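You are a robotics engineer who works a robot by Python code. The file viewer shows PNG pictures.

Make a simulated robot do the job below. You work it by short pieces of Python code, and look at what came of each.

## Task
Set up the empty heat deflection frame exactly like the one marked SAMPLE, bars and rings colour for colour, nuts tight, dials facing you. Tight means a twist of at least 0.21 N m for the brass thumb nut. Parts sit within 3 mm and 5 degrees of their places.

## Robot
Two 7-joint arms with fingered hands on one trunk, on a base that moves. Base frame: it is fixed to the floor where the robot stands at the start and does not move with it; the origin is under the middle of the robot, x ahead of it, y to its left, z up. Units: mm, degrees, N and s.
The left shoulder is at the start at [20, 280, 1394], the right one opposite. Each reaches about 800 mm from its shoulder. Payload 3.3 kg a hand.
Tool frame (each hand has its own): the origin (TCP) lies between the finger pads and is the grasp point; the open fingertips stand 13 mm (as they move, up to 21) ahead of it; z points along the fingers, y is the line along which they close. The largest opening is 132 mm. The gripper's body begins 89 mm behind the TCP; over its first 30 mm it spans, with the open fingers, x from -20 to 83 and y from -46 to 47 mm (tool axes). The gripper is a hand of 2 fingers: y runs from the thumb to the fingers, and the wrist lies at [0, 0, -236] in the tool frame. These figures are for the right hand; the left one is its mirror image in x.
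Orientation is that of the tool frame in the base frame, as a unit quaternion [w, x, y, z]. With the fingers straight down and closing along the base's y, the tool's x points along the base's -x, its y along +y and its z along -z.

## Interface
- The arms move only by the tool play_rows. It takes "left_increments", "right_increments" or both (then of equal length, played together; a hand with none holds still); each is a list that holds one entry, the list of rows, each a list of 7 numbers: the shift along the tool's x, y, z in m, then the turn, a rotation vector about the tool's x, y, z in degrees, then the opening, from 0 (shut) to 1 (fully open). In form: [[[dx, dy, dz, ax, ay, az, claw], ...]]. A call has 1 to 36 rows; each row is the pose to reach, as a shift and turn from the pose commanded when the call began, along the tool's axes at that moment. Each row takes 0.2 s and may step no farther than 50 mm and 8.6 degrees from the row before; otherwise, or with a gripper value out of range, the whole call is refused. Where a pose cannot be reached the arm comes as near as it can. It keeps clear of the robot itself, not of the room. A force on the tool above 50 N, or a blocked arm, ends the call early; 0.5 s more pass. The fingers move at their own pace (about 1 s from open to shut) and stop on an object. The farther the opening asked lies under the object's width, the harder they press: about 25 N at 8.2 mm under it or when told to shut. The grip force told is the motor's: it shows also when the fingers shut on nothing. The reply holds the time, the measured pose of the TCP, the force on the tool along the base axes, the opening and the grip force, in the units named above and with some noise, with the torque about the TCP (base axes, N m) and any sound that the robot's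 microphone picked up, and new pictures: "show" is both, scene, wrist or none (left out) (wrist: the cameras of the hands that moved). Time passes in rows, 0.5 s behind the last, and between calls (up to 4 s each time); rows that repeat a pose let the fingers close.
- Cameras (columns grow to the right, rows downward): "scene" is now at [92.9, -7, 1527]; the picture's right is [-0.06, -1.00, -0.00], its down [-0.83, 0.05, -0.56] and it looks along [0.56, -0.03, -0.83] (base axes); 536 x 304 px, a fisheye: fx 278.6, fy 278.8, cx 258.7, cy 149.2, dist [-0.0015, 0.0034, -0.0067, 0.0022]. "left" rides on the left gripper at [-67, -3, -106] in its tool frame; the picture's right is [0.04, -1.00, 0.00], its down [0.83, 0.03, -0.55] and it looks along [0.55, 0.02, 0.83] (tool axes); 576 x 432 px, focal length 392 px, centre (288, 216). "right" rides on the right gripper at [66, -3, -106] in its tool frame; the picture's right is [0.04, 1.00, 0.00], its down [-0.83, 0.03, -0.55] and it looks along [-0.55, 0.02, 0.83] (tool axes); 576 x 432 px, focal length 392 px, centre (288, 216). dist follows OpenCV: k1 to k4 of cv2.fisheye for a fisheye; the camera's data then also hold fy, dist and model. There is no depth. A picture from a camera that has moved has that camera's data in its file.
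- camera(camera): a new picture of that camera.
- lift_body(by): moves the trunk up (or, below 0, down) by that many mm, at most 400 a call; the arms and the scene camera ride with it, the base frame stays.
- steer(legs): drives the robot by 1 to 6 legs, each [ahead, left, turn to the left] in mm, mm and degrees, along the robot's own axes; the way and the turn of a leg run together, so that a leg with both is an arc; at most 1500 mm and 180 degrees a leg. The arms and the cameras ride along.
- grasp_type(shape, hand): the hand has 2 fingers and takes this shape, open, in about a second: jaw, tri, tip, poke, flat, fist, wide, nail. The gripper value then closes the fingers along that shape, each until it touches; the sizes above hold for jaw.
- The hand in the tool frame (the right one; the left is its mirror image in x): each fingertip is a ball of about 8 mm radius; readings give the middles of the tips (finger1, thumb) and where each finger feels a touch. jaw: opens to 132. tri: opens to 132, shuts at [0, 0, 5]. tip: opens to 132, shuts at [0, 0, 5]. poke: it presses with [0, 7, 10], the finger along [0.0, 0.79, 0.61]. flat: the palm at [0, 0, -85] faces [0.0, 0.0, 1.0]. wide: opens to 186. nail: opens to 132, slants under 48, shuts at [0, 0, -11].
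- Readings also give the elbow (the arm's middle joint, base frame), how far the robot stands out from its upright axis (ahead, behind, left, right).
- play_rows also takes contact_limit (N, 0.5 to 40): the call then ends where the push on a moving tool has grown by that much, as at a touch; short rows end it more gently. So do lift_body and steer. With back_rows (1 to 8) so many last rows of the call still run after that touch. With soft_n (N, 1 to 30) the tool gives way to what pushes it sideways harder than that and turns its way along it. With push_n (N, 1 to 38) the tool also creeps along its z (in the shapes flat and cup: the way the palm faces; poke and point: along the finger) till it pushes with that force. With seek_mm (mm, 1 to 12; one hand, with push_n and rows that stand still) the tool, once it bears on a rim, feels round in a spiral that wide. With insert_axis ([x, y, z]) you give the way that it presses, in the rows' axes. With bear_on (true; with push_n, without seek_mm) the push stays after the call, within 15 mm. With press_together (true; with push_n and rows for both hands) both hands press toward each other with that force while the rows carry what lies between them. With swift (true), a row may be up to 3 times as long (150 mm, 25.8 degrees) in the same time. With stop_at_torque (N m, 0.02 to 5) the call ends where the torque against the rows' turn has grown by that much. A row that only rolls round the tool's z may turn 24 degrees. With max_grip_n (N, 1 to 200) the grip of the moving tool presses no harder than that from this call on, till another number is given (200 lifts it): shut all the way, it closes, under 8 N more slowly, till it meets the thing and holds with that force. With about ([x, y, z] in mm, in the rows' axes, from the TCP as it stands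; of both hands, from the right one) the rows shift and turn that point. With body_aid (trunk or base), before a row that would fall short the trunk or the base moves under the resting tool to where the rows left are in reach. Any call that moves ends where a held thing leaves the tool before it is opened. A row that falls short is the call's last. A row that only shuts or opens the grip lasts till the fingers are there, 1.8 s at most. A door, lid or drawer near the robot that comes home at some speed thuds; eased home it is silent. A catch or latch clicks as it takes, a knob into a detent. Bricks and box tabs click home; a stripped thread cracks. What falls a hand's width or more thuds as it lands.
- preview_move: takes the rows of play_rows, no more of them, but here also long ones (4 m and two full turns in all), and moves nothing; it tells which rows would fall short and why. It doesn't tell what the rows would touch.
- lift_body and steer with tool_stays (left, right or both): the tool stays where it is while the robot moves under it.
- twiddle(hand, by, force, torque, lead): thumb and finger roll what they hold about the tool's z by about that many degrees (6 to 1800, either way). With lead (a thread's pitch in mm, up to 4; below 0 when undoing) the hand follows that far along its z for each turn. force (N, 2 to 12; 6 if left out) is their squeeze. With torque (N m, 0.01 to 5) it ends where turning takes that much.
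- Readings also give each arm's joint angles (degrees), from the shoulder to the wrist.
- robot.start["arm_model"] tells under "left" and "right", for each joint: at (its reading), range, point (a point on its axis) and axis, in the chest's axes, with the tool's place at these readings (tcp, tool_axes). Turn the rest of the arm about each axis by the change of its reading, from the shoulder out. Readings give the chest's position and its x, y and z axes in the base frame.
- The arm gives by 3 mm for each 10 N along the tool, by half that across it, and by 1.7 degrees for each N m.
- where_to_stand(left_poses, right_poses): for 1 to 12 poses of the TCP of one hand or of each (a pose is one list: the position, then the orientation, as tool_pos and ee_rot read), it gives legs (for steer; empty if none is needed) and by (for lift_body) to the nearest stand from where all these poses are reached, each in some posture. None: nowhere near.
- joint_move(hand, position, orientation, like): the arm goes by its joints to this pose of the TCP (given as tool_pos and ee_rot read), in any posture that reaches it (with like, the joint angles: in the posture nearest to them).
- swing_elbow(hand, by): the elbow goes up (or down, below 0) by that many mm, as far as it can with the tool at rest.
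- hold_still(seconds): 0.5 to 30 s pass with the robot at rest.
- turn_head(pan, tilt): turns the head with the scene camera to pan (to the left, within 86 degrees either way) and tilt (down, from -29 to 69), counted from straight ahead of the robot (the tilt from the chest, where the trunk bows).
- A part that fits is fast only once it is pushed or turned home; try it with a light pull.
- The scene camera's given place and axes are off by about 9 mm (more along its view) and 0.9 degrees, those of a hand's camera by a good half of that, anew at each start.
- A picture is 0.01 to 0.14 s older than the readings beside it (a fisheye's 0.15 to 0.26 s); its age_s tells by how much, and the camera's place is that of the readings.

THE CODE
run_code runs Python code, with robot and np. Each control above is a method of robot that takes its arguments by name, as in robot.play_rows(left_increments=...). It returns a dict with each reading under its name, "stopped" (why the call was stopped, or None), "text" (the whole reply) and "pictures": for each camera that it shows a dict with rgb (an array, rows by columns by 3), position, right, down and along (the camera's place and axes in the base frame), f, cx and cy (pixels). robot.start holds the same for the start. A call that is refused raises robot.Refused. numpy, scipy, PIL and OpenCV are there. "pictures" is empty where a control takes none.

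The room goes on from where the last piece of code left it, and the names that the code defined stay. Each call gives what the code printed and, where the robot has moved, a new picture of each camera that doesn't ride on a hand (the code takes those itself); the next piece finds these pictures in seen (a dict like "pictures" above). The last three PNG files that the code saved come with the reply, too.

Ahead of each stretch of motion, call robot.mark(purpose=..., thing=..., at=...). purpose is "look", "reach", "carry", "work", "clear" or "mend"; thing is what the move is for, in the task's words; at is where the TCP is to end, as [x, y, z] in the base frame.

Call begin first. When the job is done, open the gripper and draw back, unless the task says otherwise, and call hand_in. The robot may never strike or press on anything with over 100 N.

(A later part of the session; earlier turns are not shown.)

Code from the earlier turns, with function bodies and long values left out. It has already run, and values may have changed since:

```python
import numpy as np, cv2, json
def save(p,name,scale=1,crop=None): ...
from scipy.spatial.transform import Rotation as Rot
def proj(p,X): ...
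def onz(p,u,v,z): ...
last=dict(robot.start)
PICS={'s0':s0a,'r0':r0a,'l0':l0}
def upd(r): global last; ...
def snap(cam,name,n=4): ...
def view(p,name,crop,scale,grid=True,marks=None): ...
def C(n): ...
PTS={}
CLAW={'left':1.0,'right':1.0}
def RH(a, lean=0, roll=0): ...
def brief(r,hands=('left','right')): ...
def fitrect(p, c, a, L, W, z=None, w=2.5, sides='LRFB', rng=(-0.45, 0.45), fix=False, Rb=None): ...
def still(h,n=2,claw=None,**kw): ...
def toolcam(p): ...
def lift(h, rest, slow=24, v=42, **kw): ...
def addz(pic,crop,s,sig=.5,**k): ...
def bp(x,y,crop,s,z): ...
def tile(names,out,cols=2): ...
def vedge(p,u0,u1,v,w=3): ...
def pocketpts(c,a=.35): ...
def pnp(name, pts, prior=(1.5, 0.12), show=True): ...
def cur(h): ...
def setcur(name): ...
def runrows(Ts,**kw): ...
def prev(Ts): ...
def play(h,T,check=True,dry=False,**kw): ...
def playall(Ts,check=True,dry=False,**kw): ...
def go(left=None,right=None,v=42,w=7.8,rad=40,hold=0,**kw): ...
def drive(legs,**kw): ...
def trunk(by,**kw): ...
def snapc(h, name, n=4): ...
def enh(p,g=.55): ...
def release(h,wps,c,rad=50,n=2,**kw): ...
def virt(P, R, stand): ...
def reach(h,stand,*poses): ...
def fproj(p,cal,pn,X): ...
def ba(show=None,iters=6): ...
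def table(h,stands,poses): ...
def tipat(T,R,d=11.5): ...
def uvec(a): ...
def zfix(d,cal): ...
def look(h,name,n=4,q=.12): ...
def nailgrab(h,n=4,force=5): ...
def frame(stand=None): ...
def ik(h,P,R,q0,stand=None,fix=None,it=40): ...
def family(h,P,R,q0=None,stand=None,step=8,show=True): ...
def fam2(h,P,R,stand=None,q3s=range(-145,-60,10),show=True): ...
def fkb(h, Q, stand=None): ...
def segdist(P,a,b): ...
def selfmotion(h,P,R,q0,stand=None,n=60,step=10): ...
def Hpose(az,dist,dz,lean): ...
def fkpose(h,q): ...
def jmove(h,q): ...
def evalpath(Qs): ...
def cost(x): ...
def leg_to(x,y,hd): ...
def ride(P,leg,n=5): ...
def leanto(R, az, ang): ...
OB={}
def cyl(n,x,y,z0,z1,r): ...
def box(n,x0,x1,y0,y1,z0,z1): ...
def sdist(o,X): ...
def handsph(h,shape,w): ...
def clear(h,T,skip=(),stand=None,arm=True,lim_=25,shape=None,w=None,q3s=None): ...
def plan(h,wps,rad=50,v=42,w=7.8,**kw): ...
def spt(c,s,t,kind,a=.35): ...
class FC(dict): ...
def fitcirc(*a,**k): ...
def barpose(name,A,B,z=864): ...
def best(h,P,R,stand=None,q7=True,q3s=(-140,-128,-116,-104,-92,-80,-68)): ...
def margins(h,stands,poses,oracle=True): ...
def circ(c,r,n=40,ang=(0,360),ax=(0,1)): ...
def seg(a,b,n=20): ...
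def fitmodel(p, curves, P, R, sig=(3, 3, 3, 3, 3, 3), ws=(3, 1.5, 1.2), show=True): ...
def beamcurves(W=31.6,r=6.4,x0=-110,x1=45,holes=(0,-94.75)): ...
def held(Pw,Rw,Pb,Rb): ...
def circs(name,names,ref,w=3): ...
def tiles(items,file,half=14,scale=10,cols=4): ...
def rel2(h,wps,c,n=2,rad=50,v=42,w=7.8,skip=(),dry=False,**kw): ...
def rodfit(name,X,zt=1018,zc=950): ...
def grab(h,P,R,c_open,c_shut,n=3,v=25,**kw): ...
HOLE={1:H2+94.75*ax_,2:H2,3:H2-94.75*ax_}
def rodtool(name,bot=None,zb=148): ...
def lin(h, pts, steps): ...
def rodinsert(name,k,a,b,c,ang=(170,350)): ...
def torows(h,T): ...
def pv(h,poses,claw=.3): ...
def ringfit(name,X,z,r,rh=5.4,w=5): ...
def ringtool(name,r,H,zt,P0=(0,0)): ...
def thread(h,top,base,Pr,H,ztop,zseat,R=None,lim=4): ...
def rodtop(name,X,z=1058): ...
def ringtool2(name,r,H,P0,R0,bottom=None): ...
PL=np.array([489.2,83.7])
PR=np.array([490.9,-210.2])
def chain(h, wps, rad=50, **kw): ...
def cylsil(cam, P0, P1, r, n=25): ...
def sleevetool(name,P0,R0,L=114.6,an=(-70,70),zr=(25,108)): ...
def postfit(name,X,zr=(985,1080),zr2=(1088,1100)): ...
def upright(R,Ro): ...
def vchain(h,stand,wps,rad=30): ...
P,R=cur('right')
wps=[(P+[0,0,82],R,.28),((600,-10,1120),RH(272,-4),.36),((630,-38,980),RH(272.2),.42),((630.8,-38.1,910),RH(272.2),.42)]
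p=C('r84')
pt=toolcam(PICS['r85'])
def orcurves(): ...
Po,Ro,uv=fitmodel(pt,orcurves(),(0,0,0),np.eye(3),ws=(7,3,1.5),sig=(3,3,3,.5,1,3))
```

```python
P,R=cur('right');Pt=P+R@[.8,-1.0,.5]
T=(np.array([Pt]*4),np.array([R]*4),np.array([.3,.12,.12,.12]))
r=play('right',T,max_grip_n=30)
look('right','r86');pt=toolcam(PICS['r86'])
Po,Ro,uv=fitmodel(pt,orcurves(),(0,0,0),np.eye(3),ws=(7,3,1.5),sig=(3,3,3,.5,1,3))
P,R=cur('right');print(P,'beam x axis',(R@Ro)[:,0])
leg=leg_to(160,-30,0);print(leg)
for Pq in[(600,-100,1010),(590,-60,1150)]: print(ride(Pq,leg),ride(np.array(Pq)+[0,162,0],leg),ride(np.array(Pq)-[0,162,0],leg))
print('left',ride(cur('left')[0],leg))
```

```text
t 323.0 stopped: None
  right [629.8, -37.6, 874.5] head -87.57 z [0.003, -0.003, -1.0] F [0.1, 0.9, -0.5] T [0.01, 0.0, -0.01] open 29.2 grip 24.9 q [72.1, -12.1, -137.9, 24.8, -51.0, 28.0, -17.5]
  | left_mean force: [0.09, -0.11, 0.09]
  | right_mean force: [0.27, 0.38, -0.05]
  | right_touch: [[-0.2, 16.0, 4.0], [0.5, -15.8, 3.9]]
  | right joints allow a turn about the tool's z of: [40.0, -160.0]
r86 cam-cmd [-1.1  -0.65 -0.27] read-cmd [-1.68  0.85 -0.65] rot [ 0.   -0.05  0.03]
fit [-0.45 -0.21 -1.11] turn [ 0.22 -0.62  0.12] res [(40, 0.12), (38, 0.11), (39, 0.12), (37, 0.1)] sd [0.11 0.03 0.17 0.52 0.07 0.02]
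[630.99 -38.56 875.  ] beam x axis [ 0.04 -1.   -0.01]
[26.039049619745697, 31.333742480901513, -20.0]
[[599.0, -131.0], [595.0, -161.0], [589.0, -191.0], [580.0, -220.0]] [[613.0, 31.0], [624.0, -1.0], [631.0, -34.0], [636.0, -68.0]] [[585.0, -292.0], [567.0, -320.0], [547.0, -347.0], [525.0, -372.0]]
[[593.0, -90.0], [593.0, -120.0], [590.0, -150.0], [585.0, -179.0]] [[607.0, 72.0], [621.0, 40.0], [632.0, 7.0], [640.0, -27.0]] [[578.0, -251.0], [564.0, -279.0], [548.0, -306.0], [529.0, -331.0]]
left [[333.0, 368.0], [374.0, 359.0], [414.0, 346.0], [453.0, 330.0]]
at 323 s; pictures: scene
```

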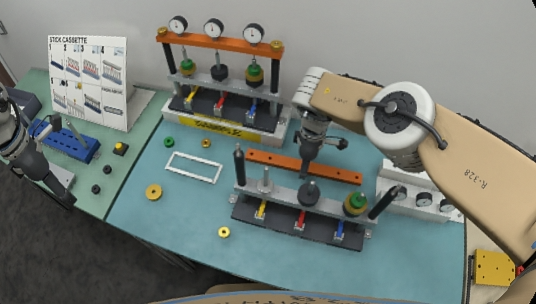

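```python
OB.pop('orange',None)
robot.mark(purpose='carry',thing='orange top beam',at=[604,-228,1030])
r=lift('right',[((622,-60,960),RH(278)),((625,-100,1030),RH(290))],slow=24,rad=40,v=30,w=5)
r=drive([leg])
look('right','r87');pt=toolcam(PICS['r87'])
Po2,Ro2,uv=fitmodel(pt,orcurves(),Po,Ro,ws=(7,3,1.5),sig=(3,3,3,.5,3,3))
snap('scene','s87');save(PICS['s87'],'a.png',2)
```

```text
t 326.1 stopped: None
  right [624.3, -100.5, 1029.9] head -70.05 z [-0.002, 0.004, -1.0] F [0.3, 0.2, -4.7] T [-0.02, -0.03, 0.01] open 29.2 grip 24.9 q [99.0, 16.1, -118.0, 79.7, -65.9, 12.8, -25.8]
  | right_touch: [[-0.3, 15.7, 3.9], [0.3, -15.0, 4.3]]
  | right joints allow a turn about the tool's z of: [200.0, -160.0]
t 328.0 stopped: None
  left [454.2, 328.6, 1108.7] head 146.65 z [-0.002, -0.001, -1.0] F [-0.5, 0.0, -0.3] T [-0.01, 0.03, -0.04] open 38.1 grip 0.0 q [114.0, 61.7, -110.3, 130.0, -83.5, 9.1, -146.4]
  right [603.2, -229.9, 1030.2] head -90.16 z [0.001, 0.007, -1.0] F [-0.5, 0.1, -4.0] T [0.0, 0.01, -0.01] open 29.2 grip 24.7 q [98.9, 16.0, -118.0, 79.6, -65.8, 12.7, -25.8]
  | right_touch: [[-0.6, 17.1, 4.2], [0.1, -16.3, 3.7]]
[158.2, -31.0, 0.1] [165.9, -29.3, 1377.4]
r87 cam-read [0.92 0.37 0.36]
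fit [-0.39 -0.16 -0.69] turn [ 0.3  -0.21 -0.05] res [(40, 0.11), (38, 0.14), (39, 0.12), (37, 0.1)] sd [0.11 0.03 0.17 0.6  0.07 0.03]
at 328 s; pictures: scene, a.png
```

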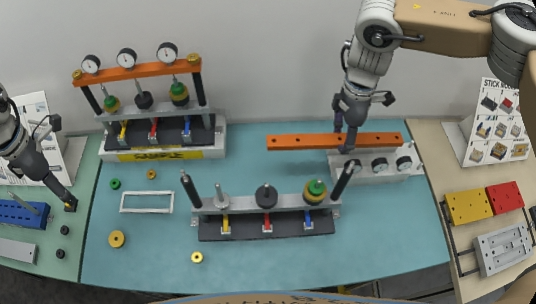

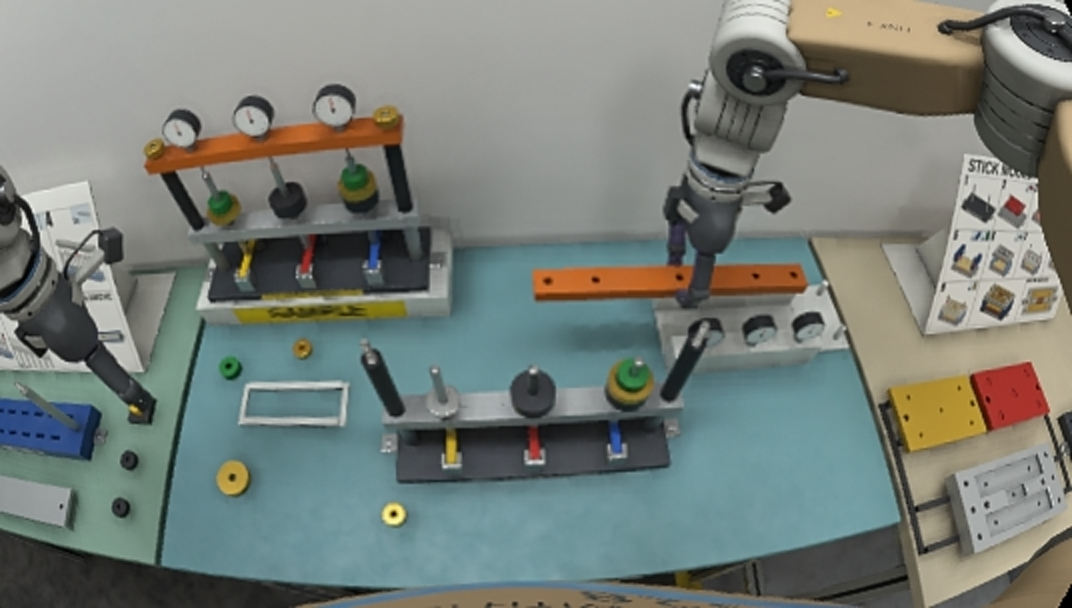

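```python
ps=C('s87');print('card',onz(ps,70,185,865),onz(ps,44,91.5,1120))
for n,z,r in(('yelL',871,22.9),('nutF',875,13.3),('greenL',873.7,16)):
    o=fitcirc(ps,(*PTS[n][:2],z),r,w=2.5);print(n,PTS[n],o['X'],o['r'])
box('cardL',590,800,555,950,860,1125)
OB.pop('sample');box('sampleBase',672,800,30,425,860,950);box('sample',700,752,55,400,860,1210)
robot.mark(purpose='reach',thing='yellow ring for station 1',at=[435,321,874])
r=upd(robot.grasp_type(shape='tip',hand='left'));CLAW['left']=1;brief(r,('left',));print(r['left_fingertips'])
T=plan('left',[((437,322,980),RH(200),.5),((435,321.4,908),RH(205),.48)],rad=40)
play('left',T,max_grip_n=16)
look('left','l88');p=C('l88')
a,b=ringfit('l88',PTS['yelL'],871,22.9,w=8)
view(p,'a.png',(130,40,460,290),2.6,marks=np.vstack([a['E'],b['E']]))
```

```text
card [593.28 526.29 865.  ] [ 739.53  519.56 1120.  ]
yelL [435.05 321.37 872.02] [436.  322.7 871. ] 23.015408914351116
nutF [395.94 102.91 875.14] [396.29 103.4  875.  ] 12.787179634959564
greenL [595.87 356.33 875.2 ] [590.88 350.96 873.7 ] 16.03204940482733
t 328.9 stopped: None
  left [452.0, 327.9, 1108.8] head 146.65 z [-0.002, -0.001, -1.0] F [-0.5, 0.0, 0.7] T [0.04, 0.02, -0.01] open 129.2 grip 0.1 q [114.0, 61.7, -110.3, 130.1, -83.5, 9.1, -146.3]
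  | right_touch: [[-0.2, 15.8, 4.0], [0.4, -16.2, 3.7]]
[[0.1, 71.9, 6.8], [-0.3, -72.7, 5.3]]
11 rows; every row is in reach
near: []
t 331.6 stopped: None
  left [437.7, 321.4, 906.6] head -155.04 z [-0.002, -0.002, -1.0] F [-0.2, 0.1, -0.1] T [-0.02, 0.02, 0.01] open 62.9 grip 0.0 q [82.6, 53.3, -125.7, 112.3, -51.7, -19.0, -101.0]
  | right_touch: [[0.2, 16.7, 4.0], [-0.1, -16.1, 3.7]]
  | left joints allow a turn about the tool's z of: [70.0, -280.0]
l88 cam-cmd [ 1.96 -0.1   0.22] read-cmd [ 2.7  0.  -1.4] rot [-0.11  0.08 -0.03]
outer (array([433.99, 322.53, 871.  ]), np.float64(23.14), 0.08, 60)
hole (array([434.  , 322.52, 871.  ]), np.float64(5.58), 0.07, 60)
at 332 s; pictures: scene, a.png
```

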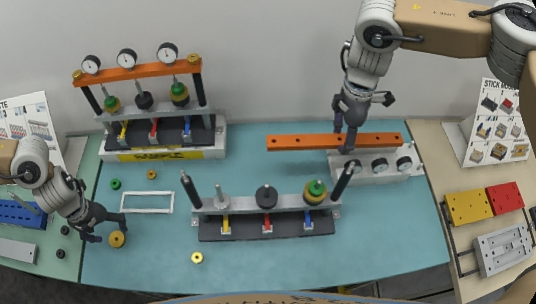

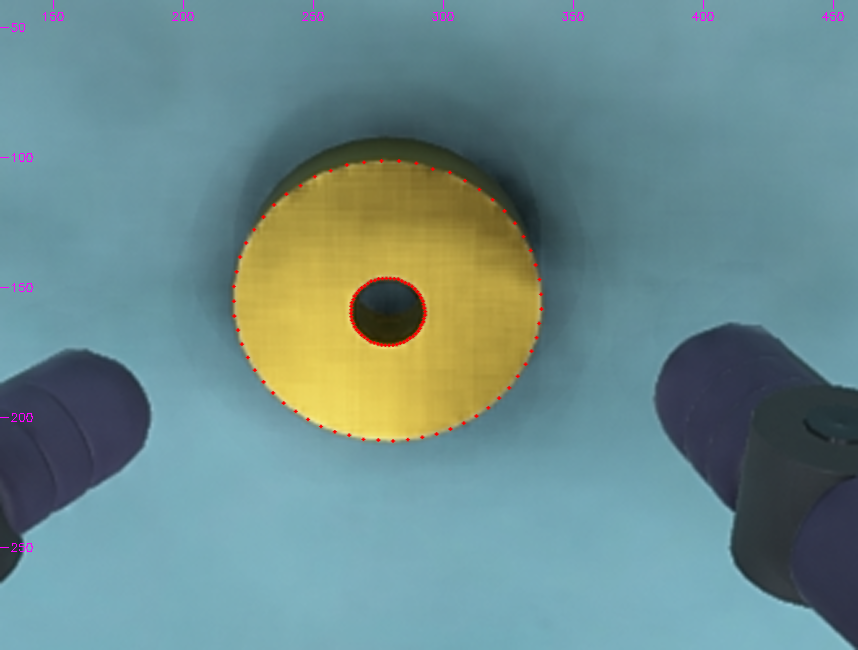

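```python
box('cardL',590,800,518,950,860,1125)
Pw=np.array([434.3,322.7])
go(left=[((*Pw,880),RH(205),.42)],v=25)
r=play('left',lin('left',[((*Pw,869),None)],[1.5]),contact_limit=2)
r=still('left',3,claw=.24,max_grip_n=16)
look('left','l89');Pr,Rr,uv=ringtool('l89',22.9,10.5,2.5)
view(toolcam(PICS['l89']),'a.png',(130,80,430,300),3,marks=uv)
```

```text
t 332.6 stopped: None
  left [434.6, 322.6, 878.9] head -155.18 z [-0.001, -0.004, -1.0] F [-0.1, 0.0, 0.8] T [0.01, -0.02, -0.02] open 55.4 grip 0.1 q [77.8, 51.6, -126.2, 107.6, -47.1, -20.1, -104.2]
  | right_touch: [[0.2, 15.5, 3.7], [-0.8, -15.8, 4.1]]
  | left joints allow a turn about the tool's z of: [70.0, -280.0]
t 334.4 stopped: stopped in row 6 (left hand): the force on the tool changed by as much as was asked; the commanded pose now lies on the row's line, as far along as the tool got
  left [434.1, 322.3, 874.4] head -155.04 z [-0.002, -0.002, -1.0] F [-0.3, 0.5, 1.9] T [0.05, 0.0, 0.05] open 55.1 grip 0.0 q [74.5, 52.6, -121.7, 106.8, -49.0, -20.9, -105.7]
  | left_touch: [[0.3, 36.1, 14.9], -]
  | right_touch: [[0.1, 16.4, 3.7], [0.5, -16.0, 4.3]]
  | left joints allow a turn about the tool's z of: [70.0, -290.0]
  | stopped in row 6 (left hand): the force on the tool changed by as much as was asked; the commanded pose now lies on the row's line, as far along as the tool got
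t 336.4 stopped: None
  left [433.6, 322.8, 874.0] head -155.04 z [0.001, -0.004, -1.0] F [1.7, -0.2, 1.0] T [-0.01, 0.0, 0.01] open 41.6 grip 16.2 q [74.4, 52.8, -121.7, 106.8, -48.8, -21.0, -106.0]
  | left_mean force: [0.31, -0.05, 0.35]
  | left_touch: [[-0.3, 22.8, 5.3], [1.6, -23.2, 3.6]]
  | right_mean force: [-0.19, 0.19, -4.27]
  | right_touch: [[-0.1, 16.3, 4.1], [-0.1, -16.0, 4.5]]
  | left joints allow a turn about the tool's z of: [70.0, -290.0]
l89 cam-read [-0.38 -0.22  1.99]
fit [-0.22 -0.35  2.54] turn [-0.35 -0.36 -0.  ] res [(62, 0.1), (40, 0.18), (27, 0.15)] sd [0.07 0.03 0.13 0.24 0.21 0.01]
at 336 s; pictures: scene, a.png
```

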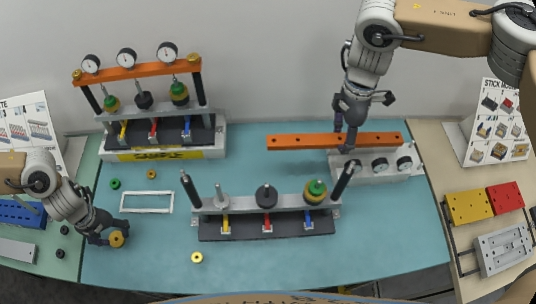

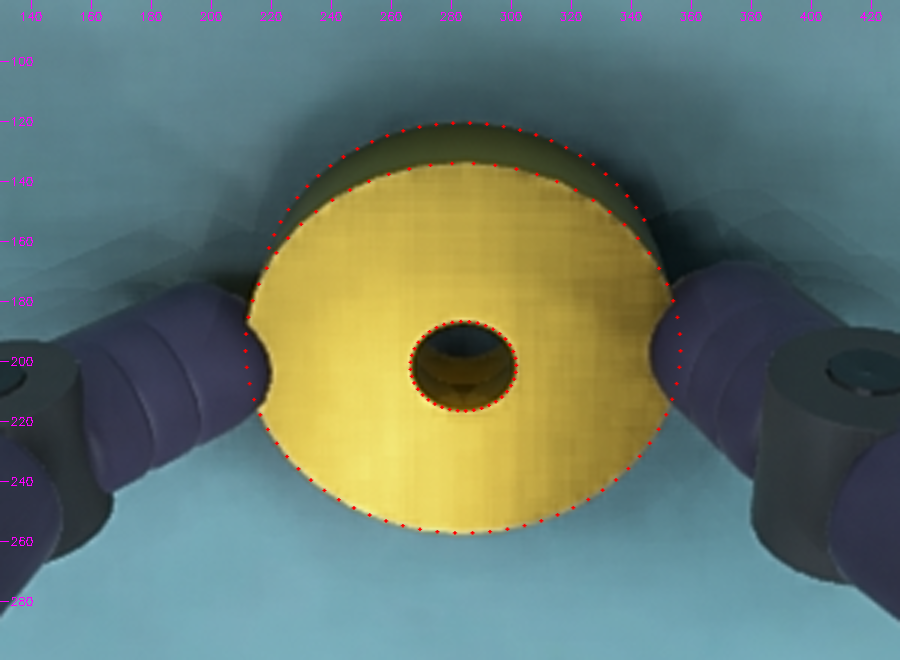

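```python
robot.mark(purpose='carry',thing='yellow ring for station 1',at=[490,32,1002])
wps=[((448,290,1000),RH(212)),((478,150,1162),RH(228)),((485,35,1160),RH(235)),((*HOLE[1]+uvec(235)[:2]*15,1112),RH(235))]
T=plan('left',wps,rad=[50,50,25],v=32);print('gap',min(np.hypot(*(T[0][:,:2]-PL).T)[T[0][:,2]<1145]))
r=lift('left',wps,slow=21,rad=[50,50,25],v=32)
look('left','l90');p=C('l90');Pr,Rr,uv=ringtool('l90',22.9,10.5,Pr[2],Pr[:2])
top=rodtop('l90',HOLE[1]);col=fitcirc(p,(*HOLE[1],988),17.6,w=5,pol=-1);print(col['X'],col['r'],col['rms'])
view(p,'a.png',(200,20,380,270),3.8,marks=np.vstack([uv,proj(p,circ(top['X'],2.5,12)[0]),proj(p,circ(top['X']-[0,0,2.5],5,20)[0])]))
```

```text
18 rows; every row is in reach
near: [(12, 'table', 'finger', 0)]
gap 56.85657404122341
t 341.7 stopped: None
  left [481.4, 18.4, 1107.9] head -125.23 z [-0.002, 0.004, -1.0] F [-0.3, -0.4, -1.2] T [-0.02, 0.0, -0.01] open 41.3 grip 16.5 q [113.5, -1.8, -109.0, 103.2, -65.8, 18.2, -20.0]
  | left_touch: [[-1.0, 22.5, 5.7], [1.9, -23.5, 4.0]]
  | right_touch: [[-0.1, 16.5, 4.1], [-0.5, -15.8, 3.8]]
  | left joints allow a turn about the tool's z of: [160.0, -190.0]
l90 cam-cmd [-0.46 -1.02 -2.79] read-cmd [ 0.28 -1.06 -4.1 ] rot [ 0.22  0.05 -0.2 ]
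fit [-0.27 -0.69  3.2 ] turn [ 0.08 -1.07  0.  ] res [(63, 0.17), (40, 0.17), (30, 0.13)] sd [0.07 0.03 0.14 0.26 0.2  0.01]
rod top [ 488.82   31.57 1058.  ] 35.9 0.249880901665959
[489.53  32.08 988.  ] 17.708514164209845 0.12738379900785907
at 342 s; pictures: scene, a.png
```

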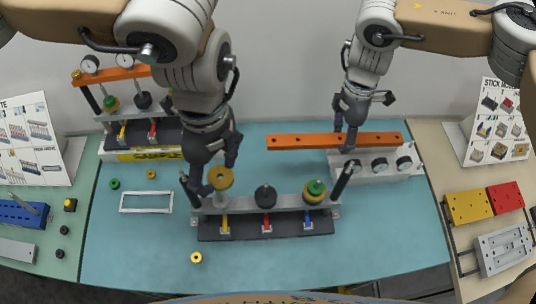

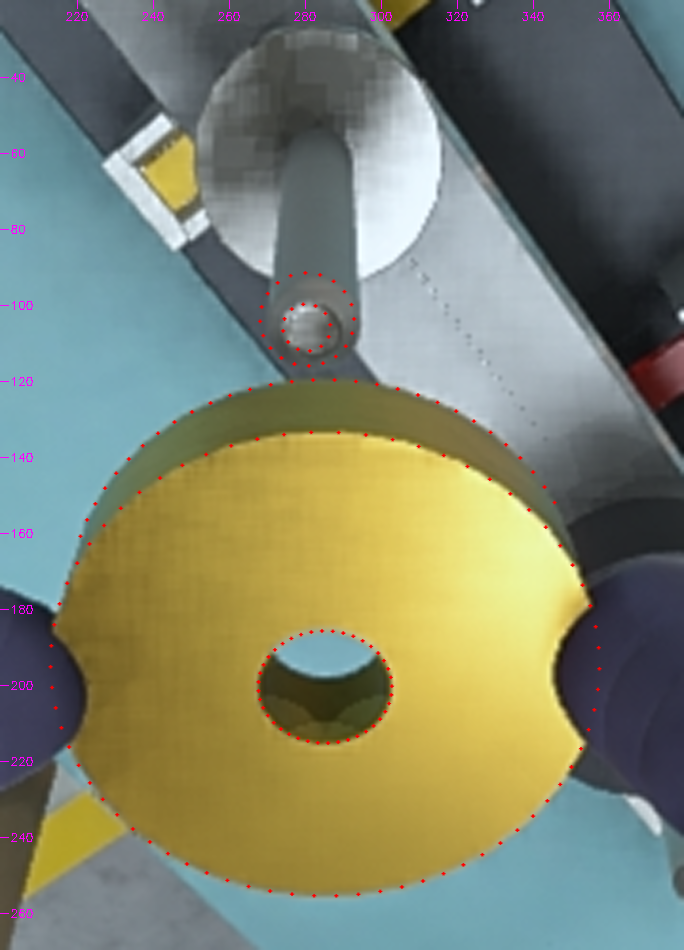

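```python
X=onz(p,281.6,106,1058);print(X)
clear('left',lin('left',[((*X[:2],1075),None),((*X[:2],1000),None)],[10,10]),skip=('rodA','collarA'))
r=thread('left',X,np.array([489.4,31.8]),Pr,10.5,1058,988.5,lim=3.5)
look('left','l91');save(PICS['l91'],'a.png',1.2)
```

```text
[ 489.2    31.15 1058.  ]
near: [(16, 'postL', 'body', 11), (17, 'beam', 'finger', 11), (20, 'sleeveL', 'finger', 11), (25, 'postL', 'finger', 8)]
TCP at entry [ 488.49   31.27 1071.7 ] at seat [ 488.69   31.92 1002.2 ]
t 343.0 stopped: None
  left [488.5, 31.4, 1078.2] head -125.23 z [-0.002, 0.004, -1.0] F [-0.1, 0.4, -1.9] T [0.01, 0.01, 0.0] open 41.3 grip 16.4 q [109.4, -0.5, -112.5, 102.9, -64.0, 13.9, -22.3]
  | left_touch: [[-1.3, 22.1, 4.6], [0.7, -23.4, 3.7]]
  | right_touch: [[-0.2, 15.3, 3.3], [0.8, -15.7, 3.8]]
  | left joints allow a turn about the tool's z of: [160.0, -200.0]
t 347.3 stopped: stopped in row 16 (left hand): the force on the tool changed by as much as was asked; the commanded pose now lies on the row's line, as far along as the tool got
  left [490.1, 31.7, 1004.5] head -125.23 z [-0.002, 0.004, -1.0] F [-0.2, 0.7, -0.5] T [0.03, 0.01, 0.0] open 41.3 grip 16.0 q [100.1, -3.5, -120.2, 97.2, -58.5, 6.1, -25.2]
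  | left_touch: [[-1.1, 22.0, 5.2], [1.0, -22.6, 4.6]]
  | right_touch: [[0.5, 16.2, 3.8], [-0.2, -15.6, 3.7]]
  | left joints allow a turn about the tool's z of: [150.0, -200.0]
  | stopped in row 16 (left hand): the force on the tool changed by as much as was asked; the commanded pose now lies on the row's line, as far along as the tool got
l91 cam-read [0.44 0.72 0.56]
at 347 s; pictures: scene, a.png
```

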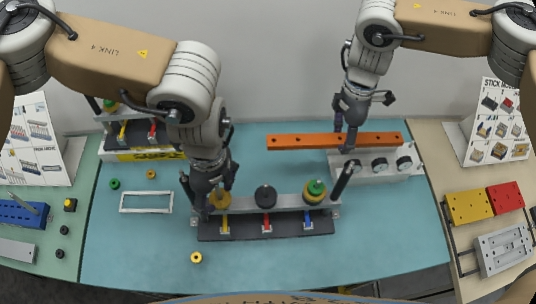

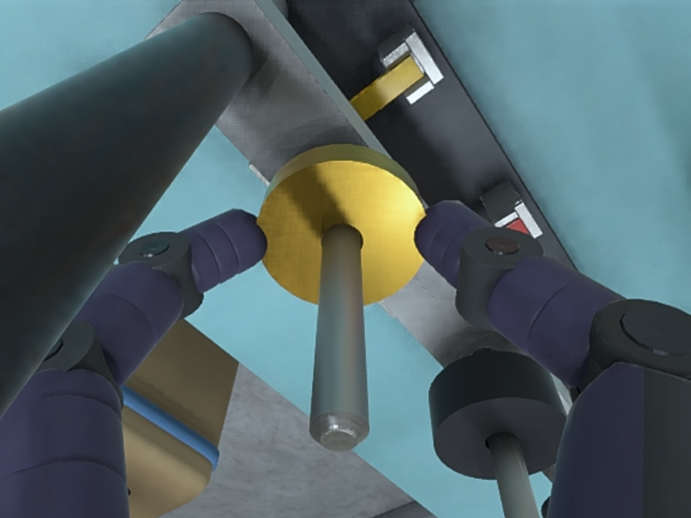

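```python
P,R=cur('left');cyl('ringsA',*HOLE[1],988,1000,23)
robot.mark(purpose='reach',thing='green ring for station 1',at=[597,359,875])
wps=[(P+[0,0,150],R,.42),((510,160,1160),RH(235),.4),((592,350,990),RH(235),.38),((597,358.5,908),RH(235),.38)]
rel2('left',wps,.42,n=1,rad=[28,60,30],skip=('ringsA',))
look('left','l92');p=C('l92')
a,b=ringfit('l92',np.array([597,358.5]),873.7,16,w=8)
view(p,'a.png',(0,0,576,432),1.6,marks=np.vstack([a['E'],b['E']]))
```

```text
17 rows; every row is in reach
near: [(17, 'postL', 'body', 0), (20, 'sampleBase', 'finger', 16), (20, 'sleeveL', 'finger', 0), (22, 'collarA', 'finger', 0), (22, 'rodA', 'finger', 0), (23, 'postL', 'finger', 1)]
t 352.7 stopped: None
  left [594.4, 358.3, 906.1] head -124.72 z [0.003, -0.001, -1.0] F [-0.3, 1.0, -0.6] T [0.01, -0.01, 0.02] open 50.9 grip 0.0 q [83.9, 35.7, -125.9, 66.5, -51.0, 9.7, -88.6]
  | right_touch: [[0.2, 16.1, 4.2], [0.3, -16.0, 3.4]]
  | left joints allow a turn about the tool's z of: [90.0, -300.0]
l92 cam-cmd [-1.27 -0.16  0.34] read-cmd [-2.6 -0.2 -1.9] rot [-0.04 -0.25  0.26]
outer (array([596.27, 358.11, 873.7 ]), np.float64(16.15), 0.11, 60)
hole (array([596.23, 358.09, 873.7 ]), np.float64(5.6), 0.07, 60)
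at 353 s; pictures: scene, a.png
```

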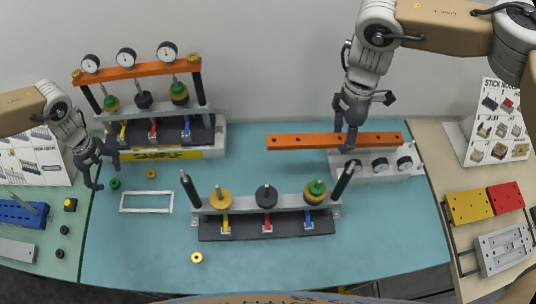

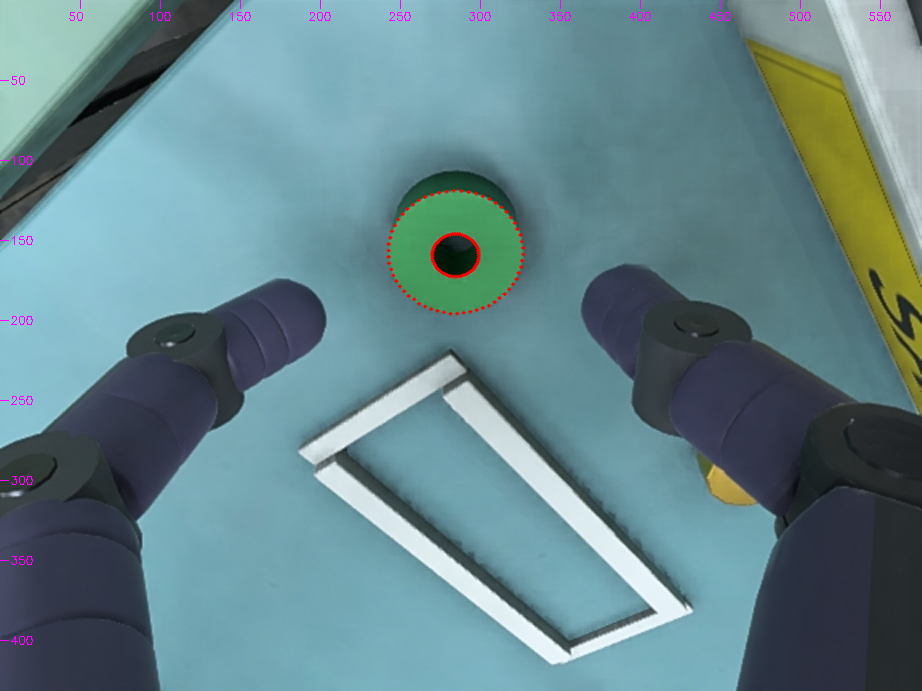

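```python
r=grab('left',(596.6,358.5,876.2),RH(235),.32,0.14,n=3,max_grip_n=16)
look('left','l93');Pr,Rr,uv=ringtool('l93',16,13.7,1)
ok=24<r['left_opening']<33 and r['left_finger_force']>5 and Pr[2]<2.4 and abs(Pr[0])<3
print(ok)
if ok:
    robot.mark(purpose='carry',thing='green ring for station 1',at=[490,32,1015])
    wps=[((588,335,1000),RH(235)),((505,150,1162),RH(235)),((487,35,1160),RH(235)),((*HOLE[1]+uvec(235)[:2]*11,1112),RH(235))]
    r=lift('left',wps,slow=16,rad=[50,50,25],v=34)
    look('left','l94');p=C('l94');Pr,Rr,uv=ringtool('l94',16,13.7,Pr[2],Pr[:2])
    top=rodtop('l94',HOLE[1])
    view(p,'a.png',(200,20,380,270),3.8,marks=np.vstack([uv,proj(p,circ(top['X'],2.5,12)[0]),proj(p,circ(top['X']-[0,0,2.5],5,20)[0])]))
```

```text
t 355.0 stopped: None
  left [595.6, 357.6, 875.1] head -125.23 z [-0.002, -0.001, -1.0] F [-0.3, -0.2, -0.2] T [-0.03, -0.01, -0.02] open 26.8 grip 15.9 q [78.8, 32.4, -126.6, 59.2, -47.4, 11.5, -90.5]
  | left_mean force: [-0.13, 0.08, 0.1]
  | left_touch: [[1.7, 15.9, 4.3], [-1.1, -14.8, 4.7]]
  | right_mean force: [0.58, 0.11, -4.37]
  | right_touch: [[0.2, 15.1, 3.8], [-0.2, -17.1, 3.8]]
  | left joints allow a turn about the tool's z of: [90.0, -360.0]
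l93 cam-cmd [-1.81  1.13 -0.54] read-cmd [-1.  -0.9 -1.1] rot [-0.16  0.   -0.19]
fit [-0.15  0.45  1.23] turn [-0.11 -0.41 -0.  ] res [(62, 0.11), (40, 0.1), (29, 0.08)] sd [0.08 0.03 0.14 0.27 0.19 0.01]
True
t 360.1 stopped: None
  left [482.8, 23.8, 1111.0] head -124.72 z [-0.005, 0.006, -1.0] F [0.6, 0.5, -0.7] T [0.0, 0.0, 0.01] open 26.3 grip 16.1 q [111.8, -0.9, -107.2, 102.2, -68.6, 17.7, -21.4]
  | left_touch: [[-0.5, 14.2, 4.1], [-0.1, -13.0, 4.0]]
  | right_touch: [[-0.4, 14.5, 4.4], [0.0, -16.9, 3.9]]
  | left joints allow a turn about the tool's z of: [160.0, -200.0]
l94 cam-cmd [ 0.33 -0.47 -0.13] read-cmd [-0.61  1.06 -1.  ] rot [0.35 0.38 0.24]
fit [-0.05  0.51  1.52] turn [ 0.19 -1.35  0.  ] res [(59, 0.12), (40, 0.12), (29, 0.15)] sd [0.09 0.03 0.16 0.28 0.21 0.01]
rod top [ 493.22   29.86 1058.  ] 27.0 0.43104610995330783
at 360 s; pictures: scene, a.png
```

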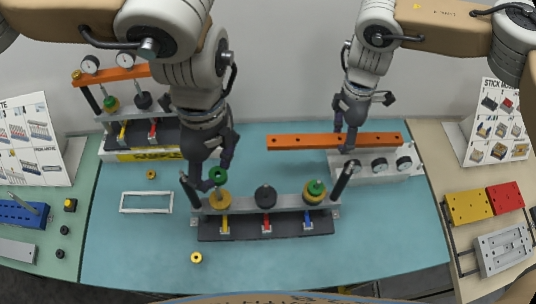

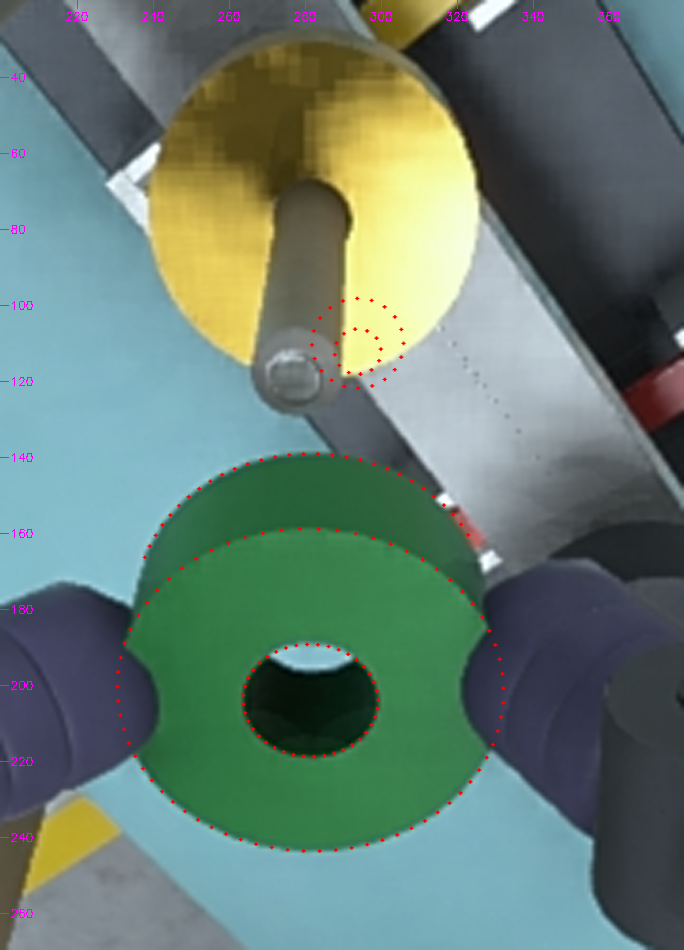

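```python
X=onz(p,276.8,118.3,1059.5);y=fitcirc(p,(*HOLE[1],1001),22.9,w=5);print(X,y['X'],y['r'])
assert np.hypot(*(X[:2]-HOLE[1]))<4.5
r=thread('left',X,(X+y['X'])/2,Pr,13.7,1059.5,1001,lim=3.5)
look('left','l95');save(PICS['l95'],'a.png',1.2)
```

```text
[ 486.45   32.35 1059.5 ] [ 487.7    32.63 1001.  ] 23.00768081065005
TCP at entry [ 486.95   31.92 1074.71] at seat [ 487.57   32.06 1016.21]
t 361.3 stopped: None
  left [486.0, 31.3, 1079.0] head -124.72 z [-0.005, 0.006, -1.0] F [0.5, -0.7, 0.0] T [-0.03, -0.04, 0.0] open 26.3 grip 16.5 q [109.1, -0.3, -111.3, 102.7, -65.4, 14.1, -22.1]
  | left_touch: [[0.3, 14.8, 3.7], [0.0, -15.0, 3.2]]
  | right_touch: [[-0.4, 15.1, 4.3], [-0.3, -17.7, 3.8]]
  | left joints allow a turn about the tool's z of: [160.0, -200.0]
t 365.2 stopped: stopped in row 14 (left hand): the force on the tool changed by as much as was asked; the commanded pose now lies on the row's line, as far along as the tool got
  left [489.4, 30.2, 1014.7] head -124.72 z [-0.005, 0.006, -1.0] F [0.2, 0.0, 1.9] T [0.0, 0.0, -0.01] open 26.4 grip 16.1 q [100.4, -2.7, -116.9, 97.7, -61.8, 6.7, -24.9]
  | left_touch: [[0.2, 14.9, 4.4], [-0.6, -14.6, 4.1]]
  | right_touch: [[-0.6, 14.7, 4.0], [0.9, -17.5, 3.9]]
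  | left joints allow a turn about the tool's z of: [160.0, -200.0]
  | stopped in row 14 (left hand): the force on the tool changed by as much as was asked; the commanded pose now lies on the row's line, as far along as the tool got
l95 cam-read [-1.37 -0.17  0.36]
at 365 s; pictures: scene, a.png
```

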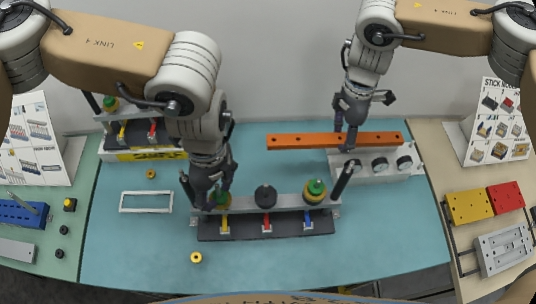

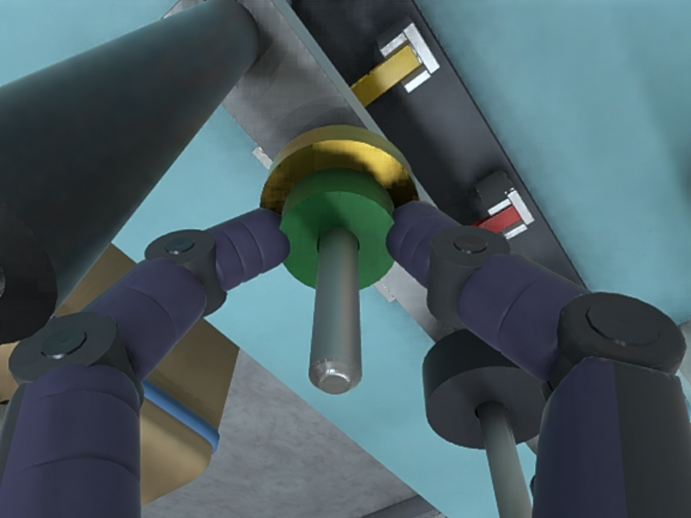

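```python
P,R=cur('left');cyl('ringsA',*HOLE[1],988,1014,23)
robot.mark(purpose='reach',thing='brass thumb nut for the left post',at=[622,246,875])
wps=[(P+[0,0,140],R,.32),((520,150,1160),RH(265),.32),((615,243,985),RH(322),.34),((621,246,908),RH(330),.34)]
rel2('left',wps,.32,n=1,rad=[28,60,30],skip=('ringsA',))
look('left','l96');p=C('l96')
view(p,'a.png',(0,0,576,432),1.5,marks=proj(p,(621,246,875)))
view(p,'b.png',(230,90,350,210),7,marks=proj(p,(621,246,875)))
```

```text
19 rows; every row is in reach
near: [(13, 'sampleBase', 'finger', 18), (16, 'rodA', 'finger', 0), (16, 'sample', 'arm-95', 18), (17, 'sample', 'wrist', 18), (23, 'sample', 'arm-112', 18), (23, 'sleeveL', 'finger', 0), (24, 'postL', 'body', 0)]
t 371.0 stopped: None
  left [620.9, 246.9, 909.7] head -30.38 z [0.002, -0.001, -1.0] F [0.9, -0.4, 1.0] T [-0.02, 0.0, 0.01] open 44.9 grip 0.1 q [82.2, 19.2, -122.6, 59.5, -55.1, 10.0, 15.6]
  | right_touch: [[-0.1, 14.5, 3.9], [0.3, -16.7, 4.5]]
  | left joints allow a turn about the tool's z of: [200.0, -190.0]
l96 cam-cmd [-0.93  0.82  1.74] read-cmd [-0.1  0.9  1.7] rot [ 0.06 -0.18 -0.31]
at 371 s; pictures: scene, a.png, b.png
```

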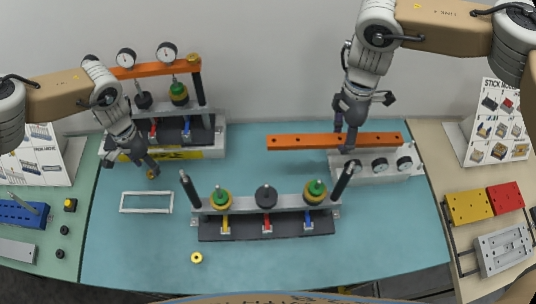

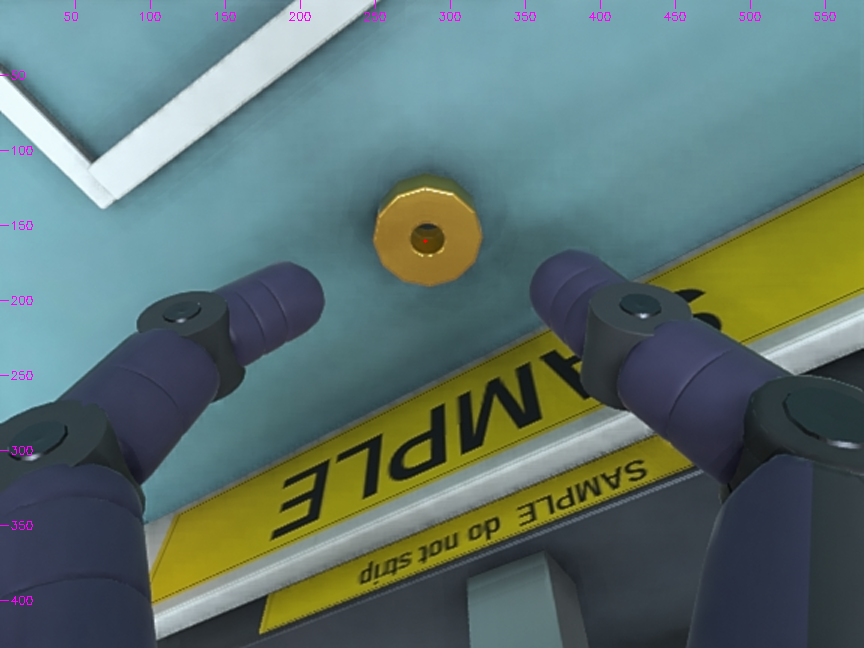

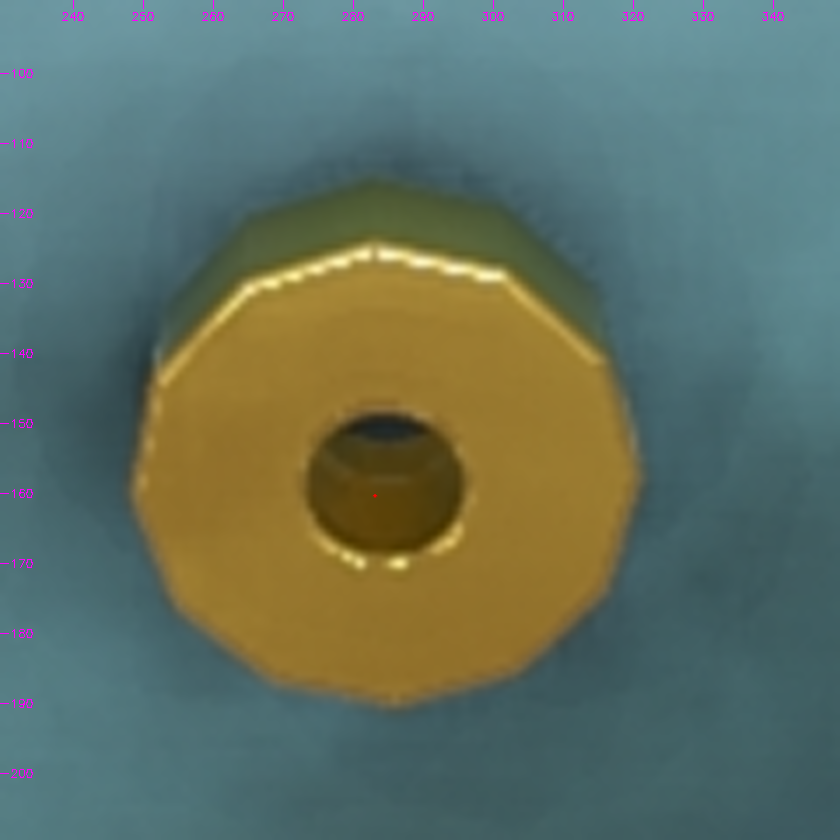

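```python
def poly(c,r,a0,n=12,m=4,ks=None):
    V=[np.array(c,float)+r*np.array([np.cos(np.radians(a0+360/n*k)),np.sin(np.radians(a0+360/n*k)),0]) for k in range(n+1)]
    S_=[seg(V[k]*.8+V[k+1]*.2,V[k]*.2+V[k+1]*.8,m) for k in(ks if ks is not None else range(n))]
    return np.vstack([s[0] for s in S_]),np.vstack([s[1] for s in S_])
b=fitcirc(p,onz(p,284.6,158.6,876),4.4,w=2);a=fitcirc(p,b['X'],13.8,w=2.5);print(b['X'],b['r'],a['X'],a['r'])
v1,v2=onz(p,248.5,159.5,875.5),onz(p,321,157.5,875.5);an=np.degrees(np.arctan2(*(v2-v1)[1::-1]));print(v1,v2,np.linalg.norm(v2-v1),an)
hd=(an-90+15)%360;hd=hd if abs(hd-345)<20 else (hd+180)%360;print(hd)
r=grab('left',(*b['X'][:2],875.6),RH(hd),.29,0.1,n=3,max_grip_n=12)
look('left','l97');pt=toolcam(PICS['l97'])
Pn,Rn,uv=fitmodel(pt,[poly((0,0,0),14.1,15),circ((0,0,0),4.4,30)],(0,0,-.5),np.eye(3),sig=(3,3,2,1,2,5),ws=(6,3,1.5))
view(pt,'a.png',(200,120,370,270),5,marks=uv)
```

```text
[620.43 247.04 876.  ] 4.315345640465527 [620.5  247.06 876.  ] 13.549730779757308
[613.34 235.18 875.5 ] [627.64 258.97 875.5 ] 27.749998853585012 59.002794248181736
344.0027942481817
t 373.4 stopped: None
  left [623.5, 247.1, 874.7] head -15.74 z [0.002, -0.002, -1.0] F [0.1, -0.2, -0.7] T [-0.01, -0.01, -0.02] open 23.6 grip 11.8 q [75.7, 16.4, -119.9, 49.5, -54.4, 9.7, 24.6]
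  | left_mean force: [0.04, 0.0, -0.38]
  | left_touch: [[-0.2, 13.7, 5.3], [0.2, -13.0, 4.4]]
  | right_mean force: [-0.21, -0.46, -4.22]
  | right_touch: [[-0.4, 14.7, 3.8], [0.6, -16.8, 4.6]]
  | left joints allow a turn about the tool's z of: [210.0, -360.0]
l97 cam-cmd [ 1.66 -0.67  0.38] read-cmd [ 3.07  0.06 -0.9 ] rot [-0.13 -0.18  0.32]
fit [ 0.21 -0.06  0.17] turn [ 0.   -1.59 -3.37] res [(44, 0.13), (30, 0.14)] sd [0.26 0.04 0.42 0.43 0.55 1.12]
at 373 s; pictures: scene, a.png
```

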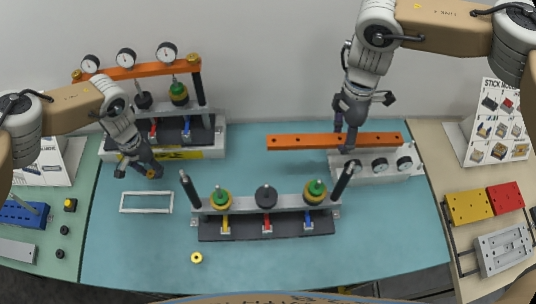

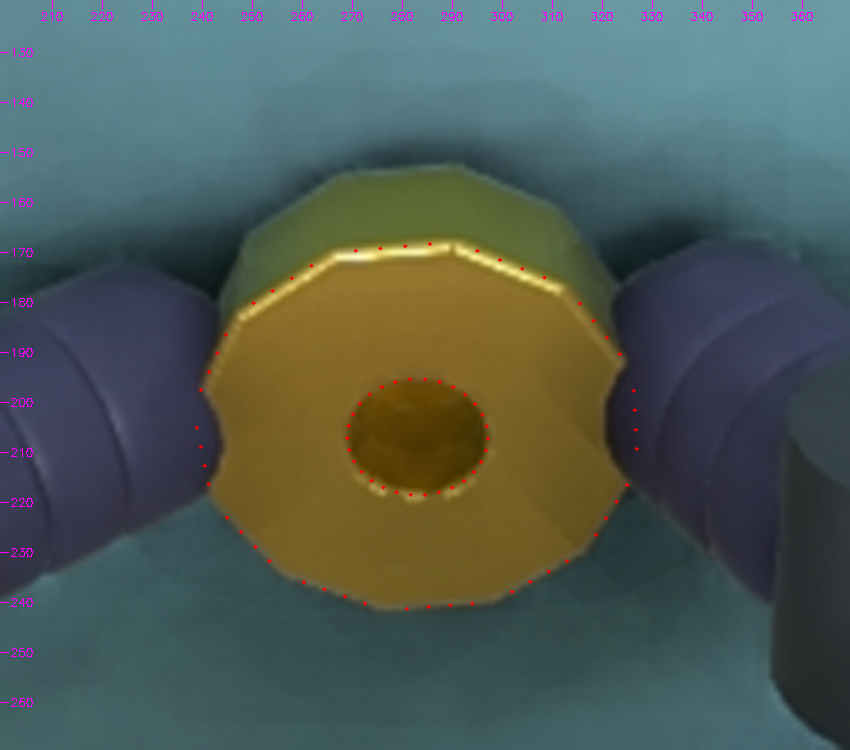

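```python
robot.mark(purpose='carry',thing='orange top beam (brass thumb nut waits in the left hand)',at=[490,-63,1100])
P,R=cur('left')
kw=dict(left=[(P+[0,0,45],R),((560,220,1080),RH(310)),((489,190,1165),RH(270))],right=[((585,-150,1125),RH(270.35)),((522,-63,1140),RH(270.35))],v=32,w=6,rad=50)
Ts=go(**kw,dry=True);clear('left',Ts['left']);clear('right',Ts['right'])
go(**kw)
look('right','r98');look('left','l98');snap('scene','s98')
pt=toolcam(PICS['r98']);Po2,Ro2,uv=fitmodel(pt,orcurves(),Po2,Ro2,ws=(5,3,1.5),sig=(3,3,3,.5,3,3))
print(np.degrees(Rot.from_matrix(Ro2).as_rotvec()))
p=C('r98');view(p,'a.png',(0,0,576,432),1.6,marks=np.vstack([uv,proj(p,circ((*PL,1114.5),3,10)[0]),proj(p,circ((*PL,1085),10,16)[0])]))
p=C('l98');view(p,'b.png',(0,0,576,432),1.6,marks=np.vstack([proj(p,circ((*PL,1115),3,10)[0]),proj(p,circ((*PL,1085),10,16)[0]),proj(p,(*PR,1115))]))
```

```text
rows 17 every row is in reach
near: [(12, 'table', 'finger', 0), (17, 'sample', 'arm-95', 1), (17, 'sample', 'wrist', 0), (24, 'sample', 'arm-112', 0)]
near: []
t 377.9 stopped: None
  left [491.4, 189.9, 1165.6] head -89.84 z [-0.01, 0.001, -1.0] F [-0.5, 0.0, -1.5] T [0.03, -0.01, 0.01] open 23.2 grip 12.0 q [126.5, 30.0, -115.1, 121.3, -69.0, 24.0, -1.0]
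  right [520.0, -64.8, 1138.9] head -89.68 z [0.001, 0.001, -1.0] F [-0.6, 0.5, -4.2] T [0.06, -0.02, 0.02] open 28.7 grip 24.7 q [116.5, -5.7, -109.6, 88.8, -68.0, 26.4, 4.7]
  | left_touch: [[-0.2, 13.3, 6.2], [-0.2, -12.5, 4.1]]
  | right_touch: [[-0.1, 14.5, 4.0], [0.0, -17.7, 4.2]]
  | left joints allow a turn about the tool's z of: [170.0, -170.0]
  | right joints allow a turn about the tool's z of: [170.0, -150.0]
r98 cam-cmd [-2.6  -1.57  0.14] read-cmd [-2.  -1.8 -1.1] rot [ 0.05 -0.    0.02]
l98 cam-cmd [2.35 0.3  2.39] read-cmd [ 2.4 -0.1  0.6] rot [-0.01  0.5   0.12]
fit [-0.46 -0.83 -0.15] turn [-0.26 -0.01  0.  ] res [(37, 0.16), (38, 0.23), (38, 0.18), (37, 0.12)] sd [0.12 0.03 0.18 0.58 0.08 0.03]
[ 0.26 -0.84  0.07]
at 378 s; pictures: scene, a.png, b.png
```

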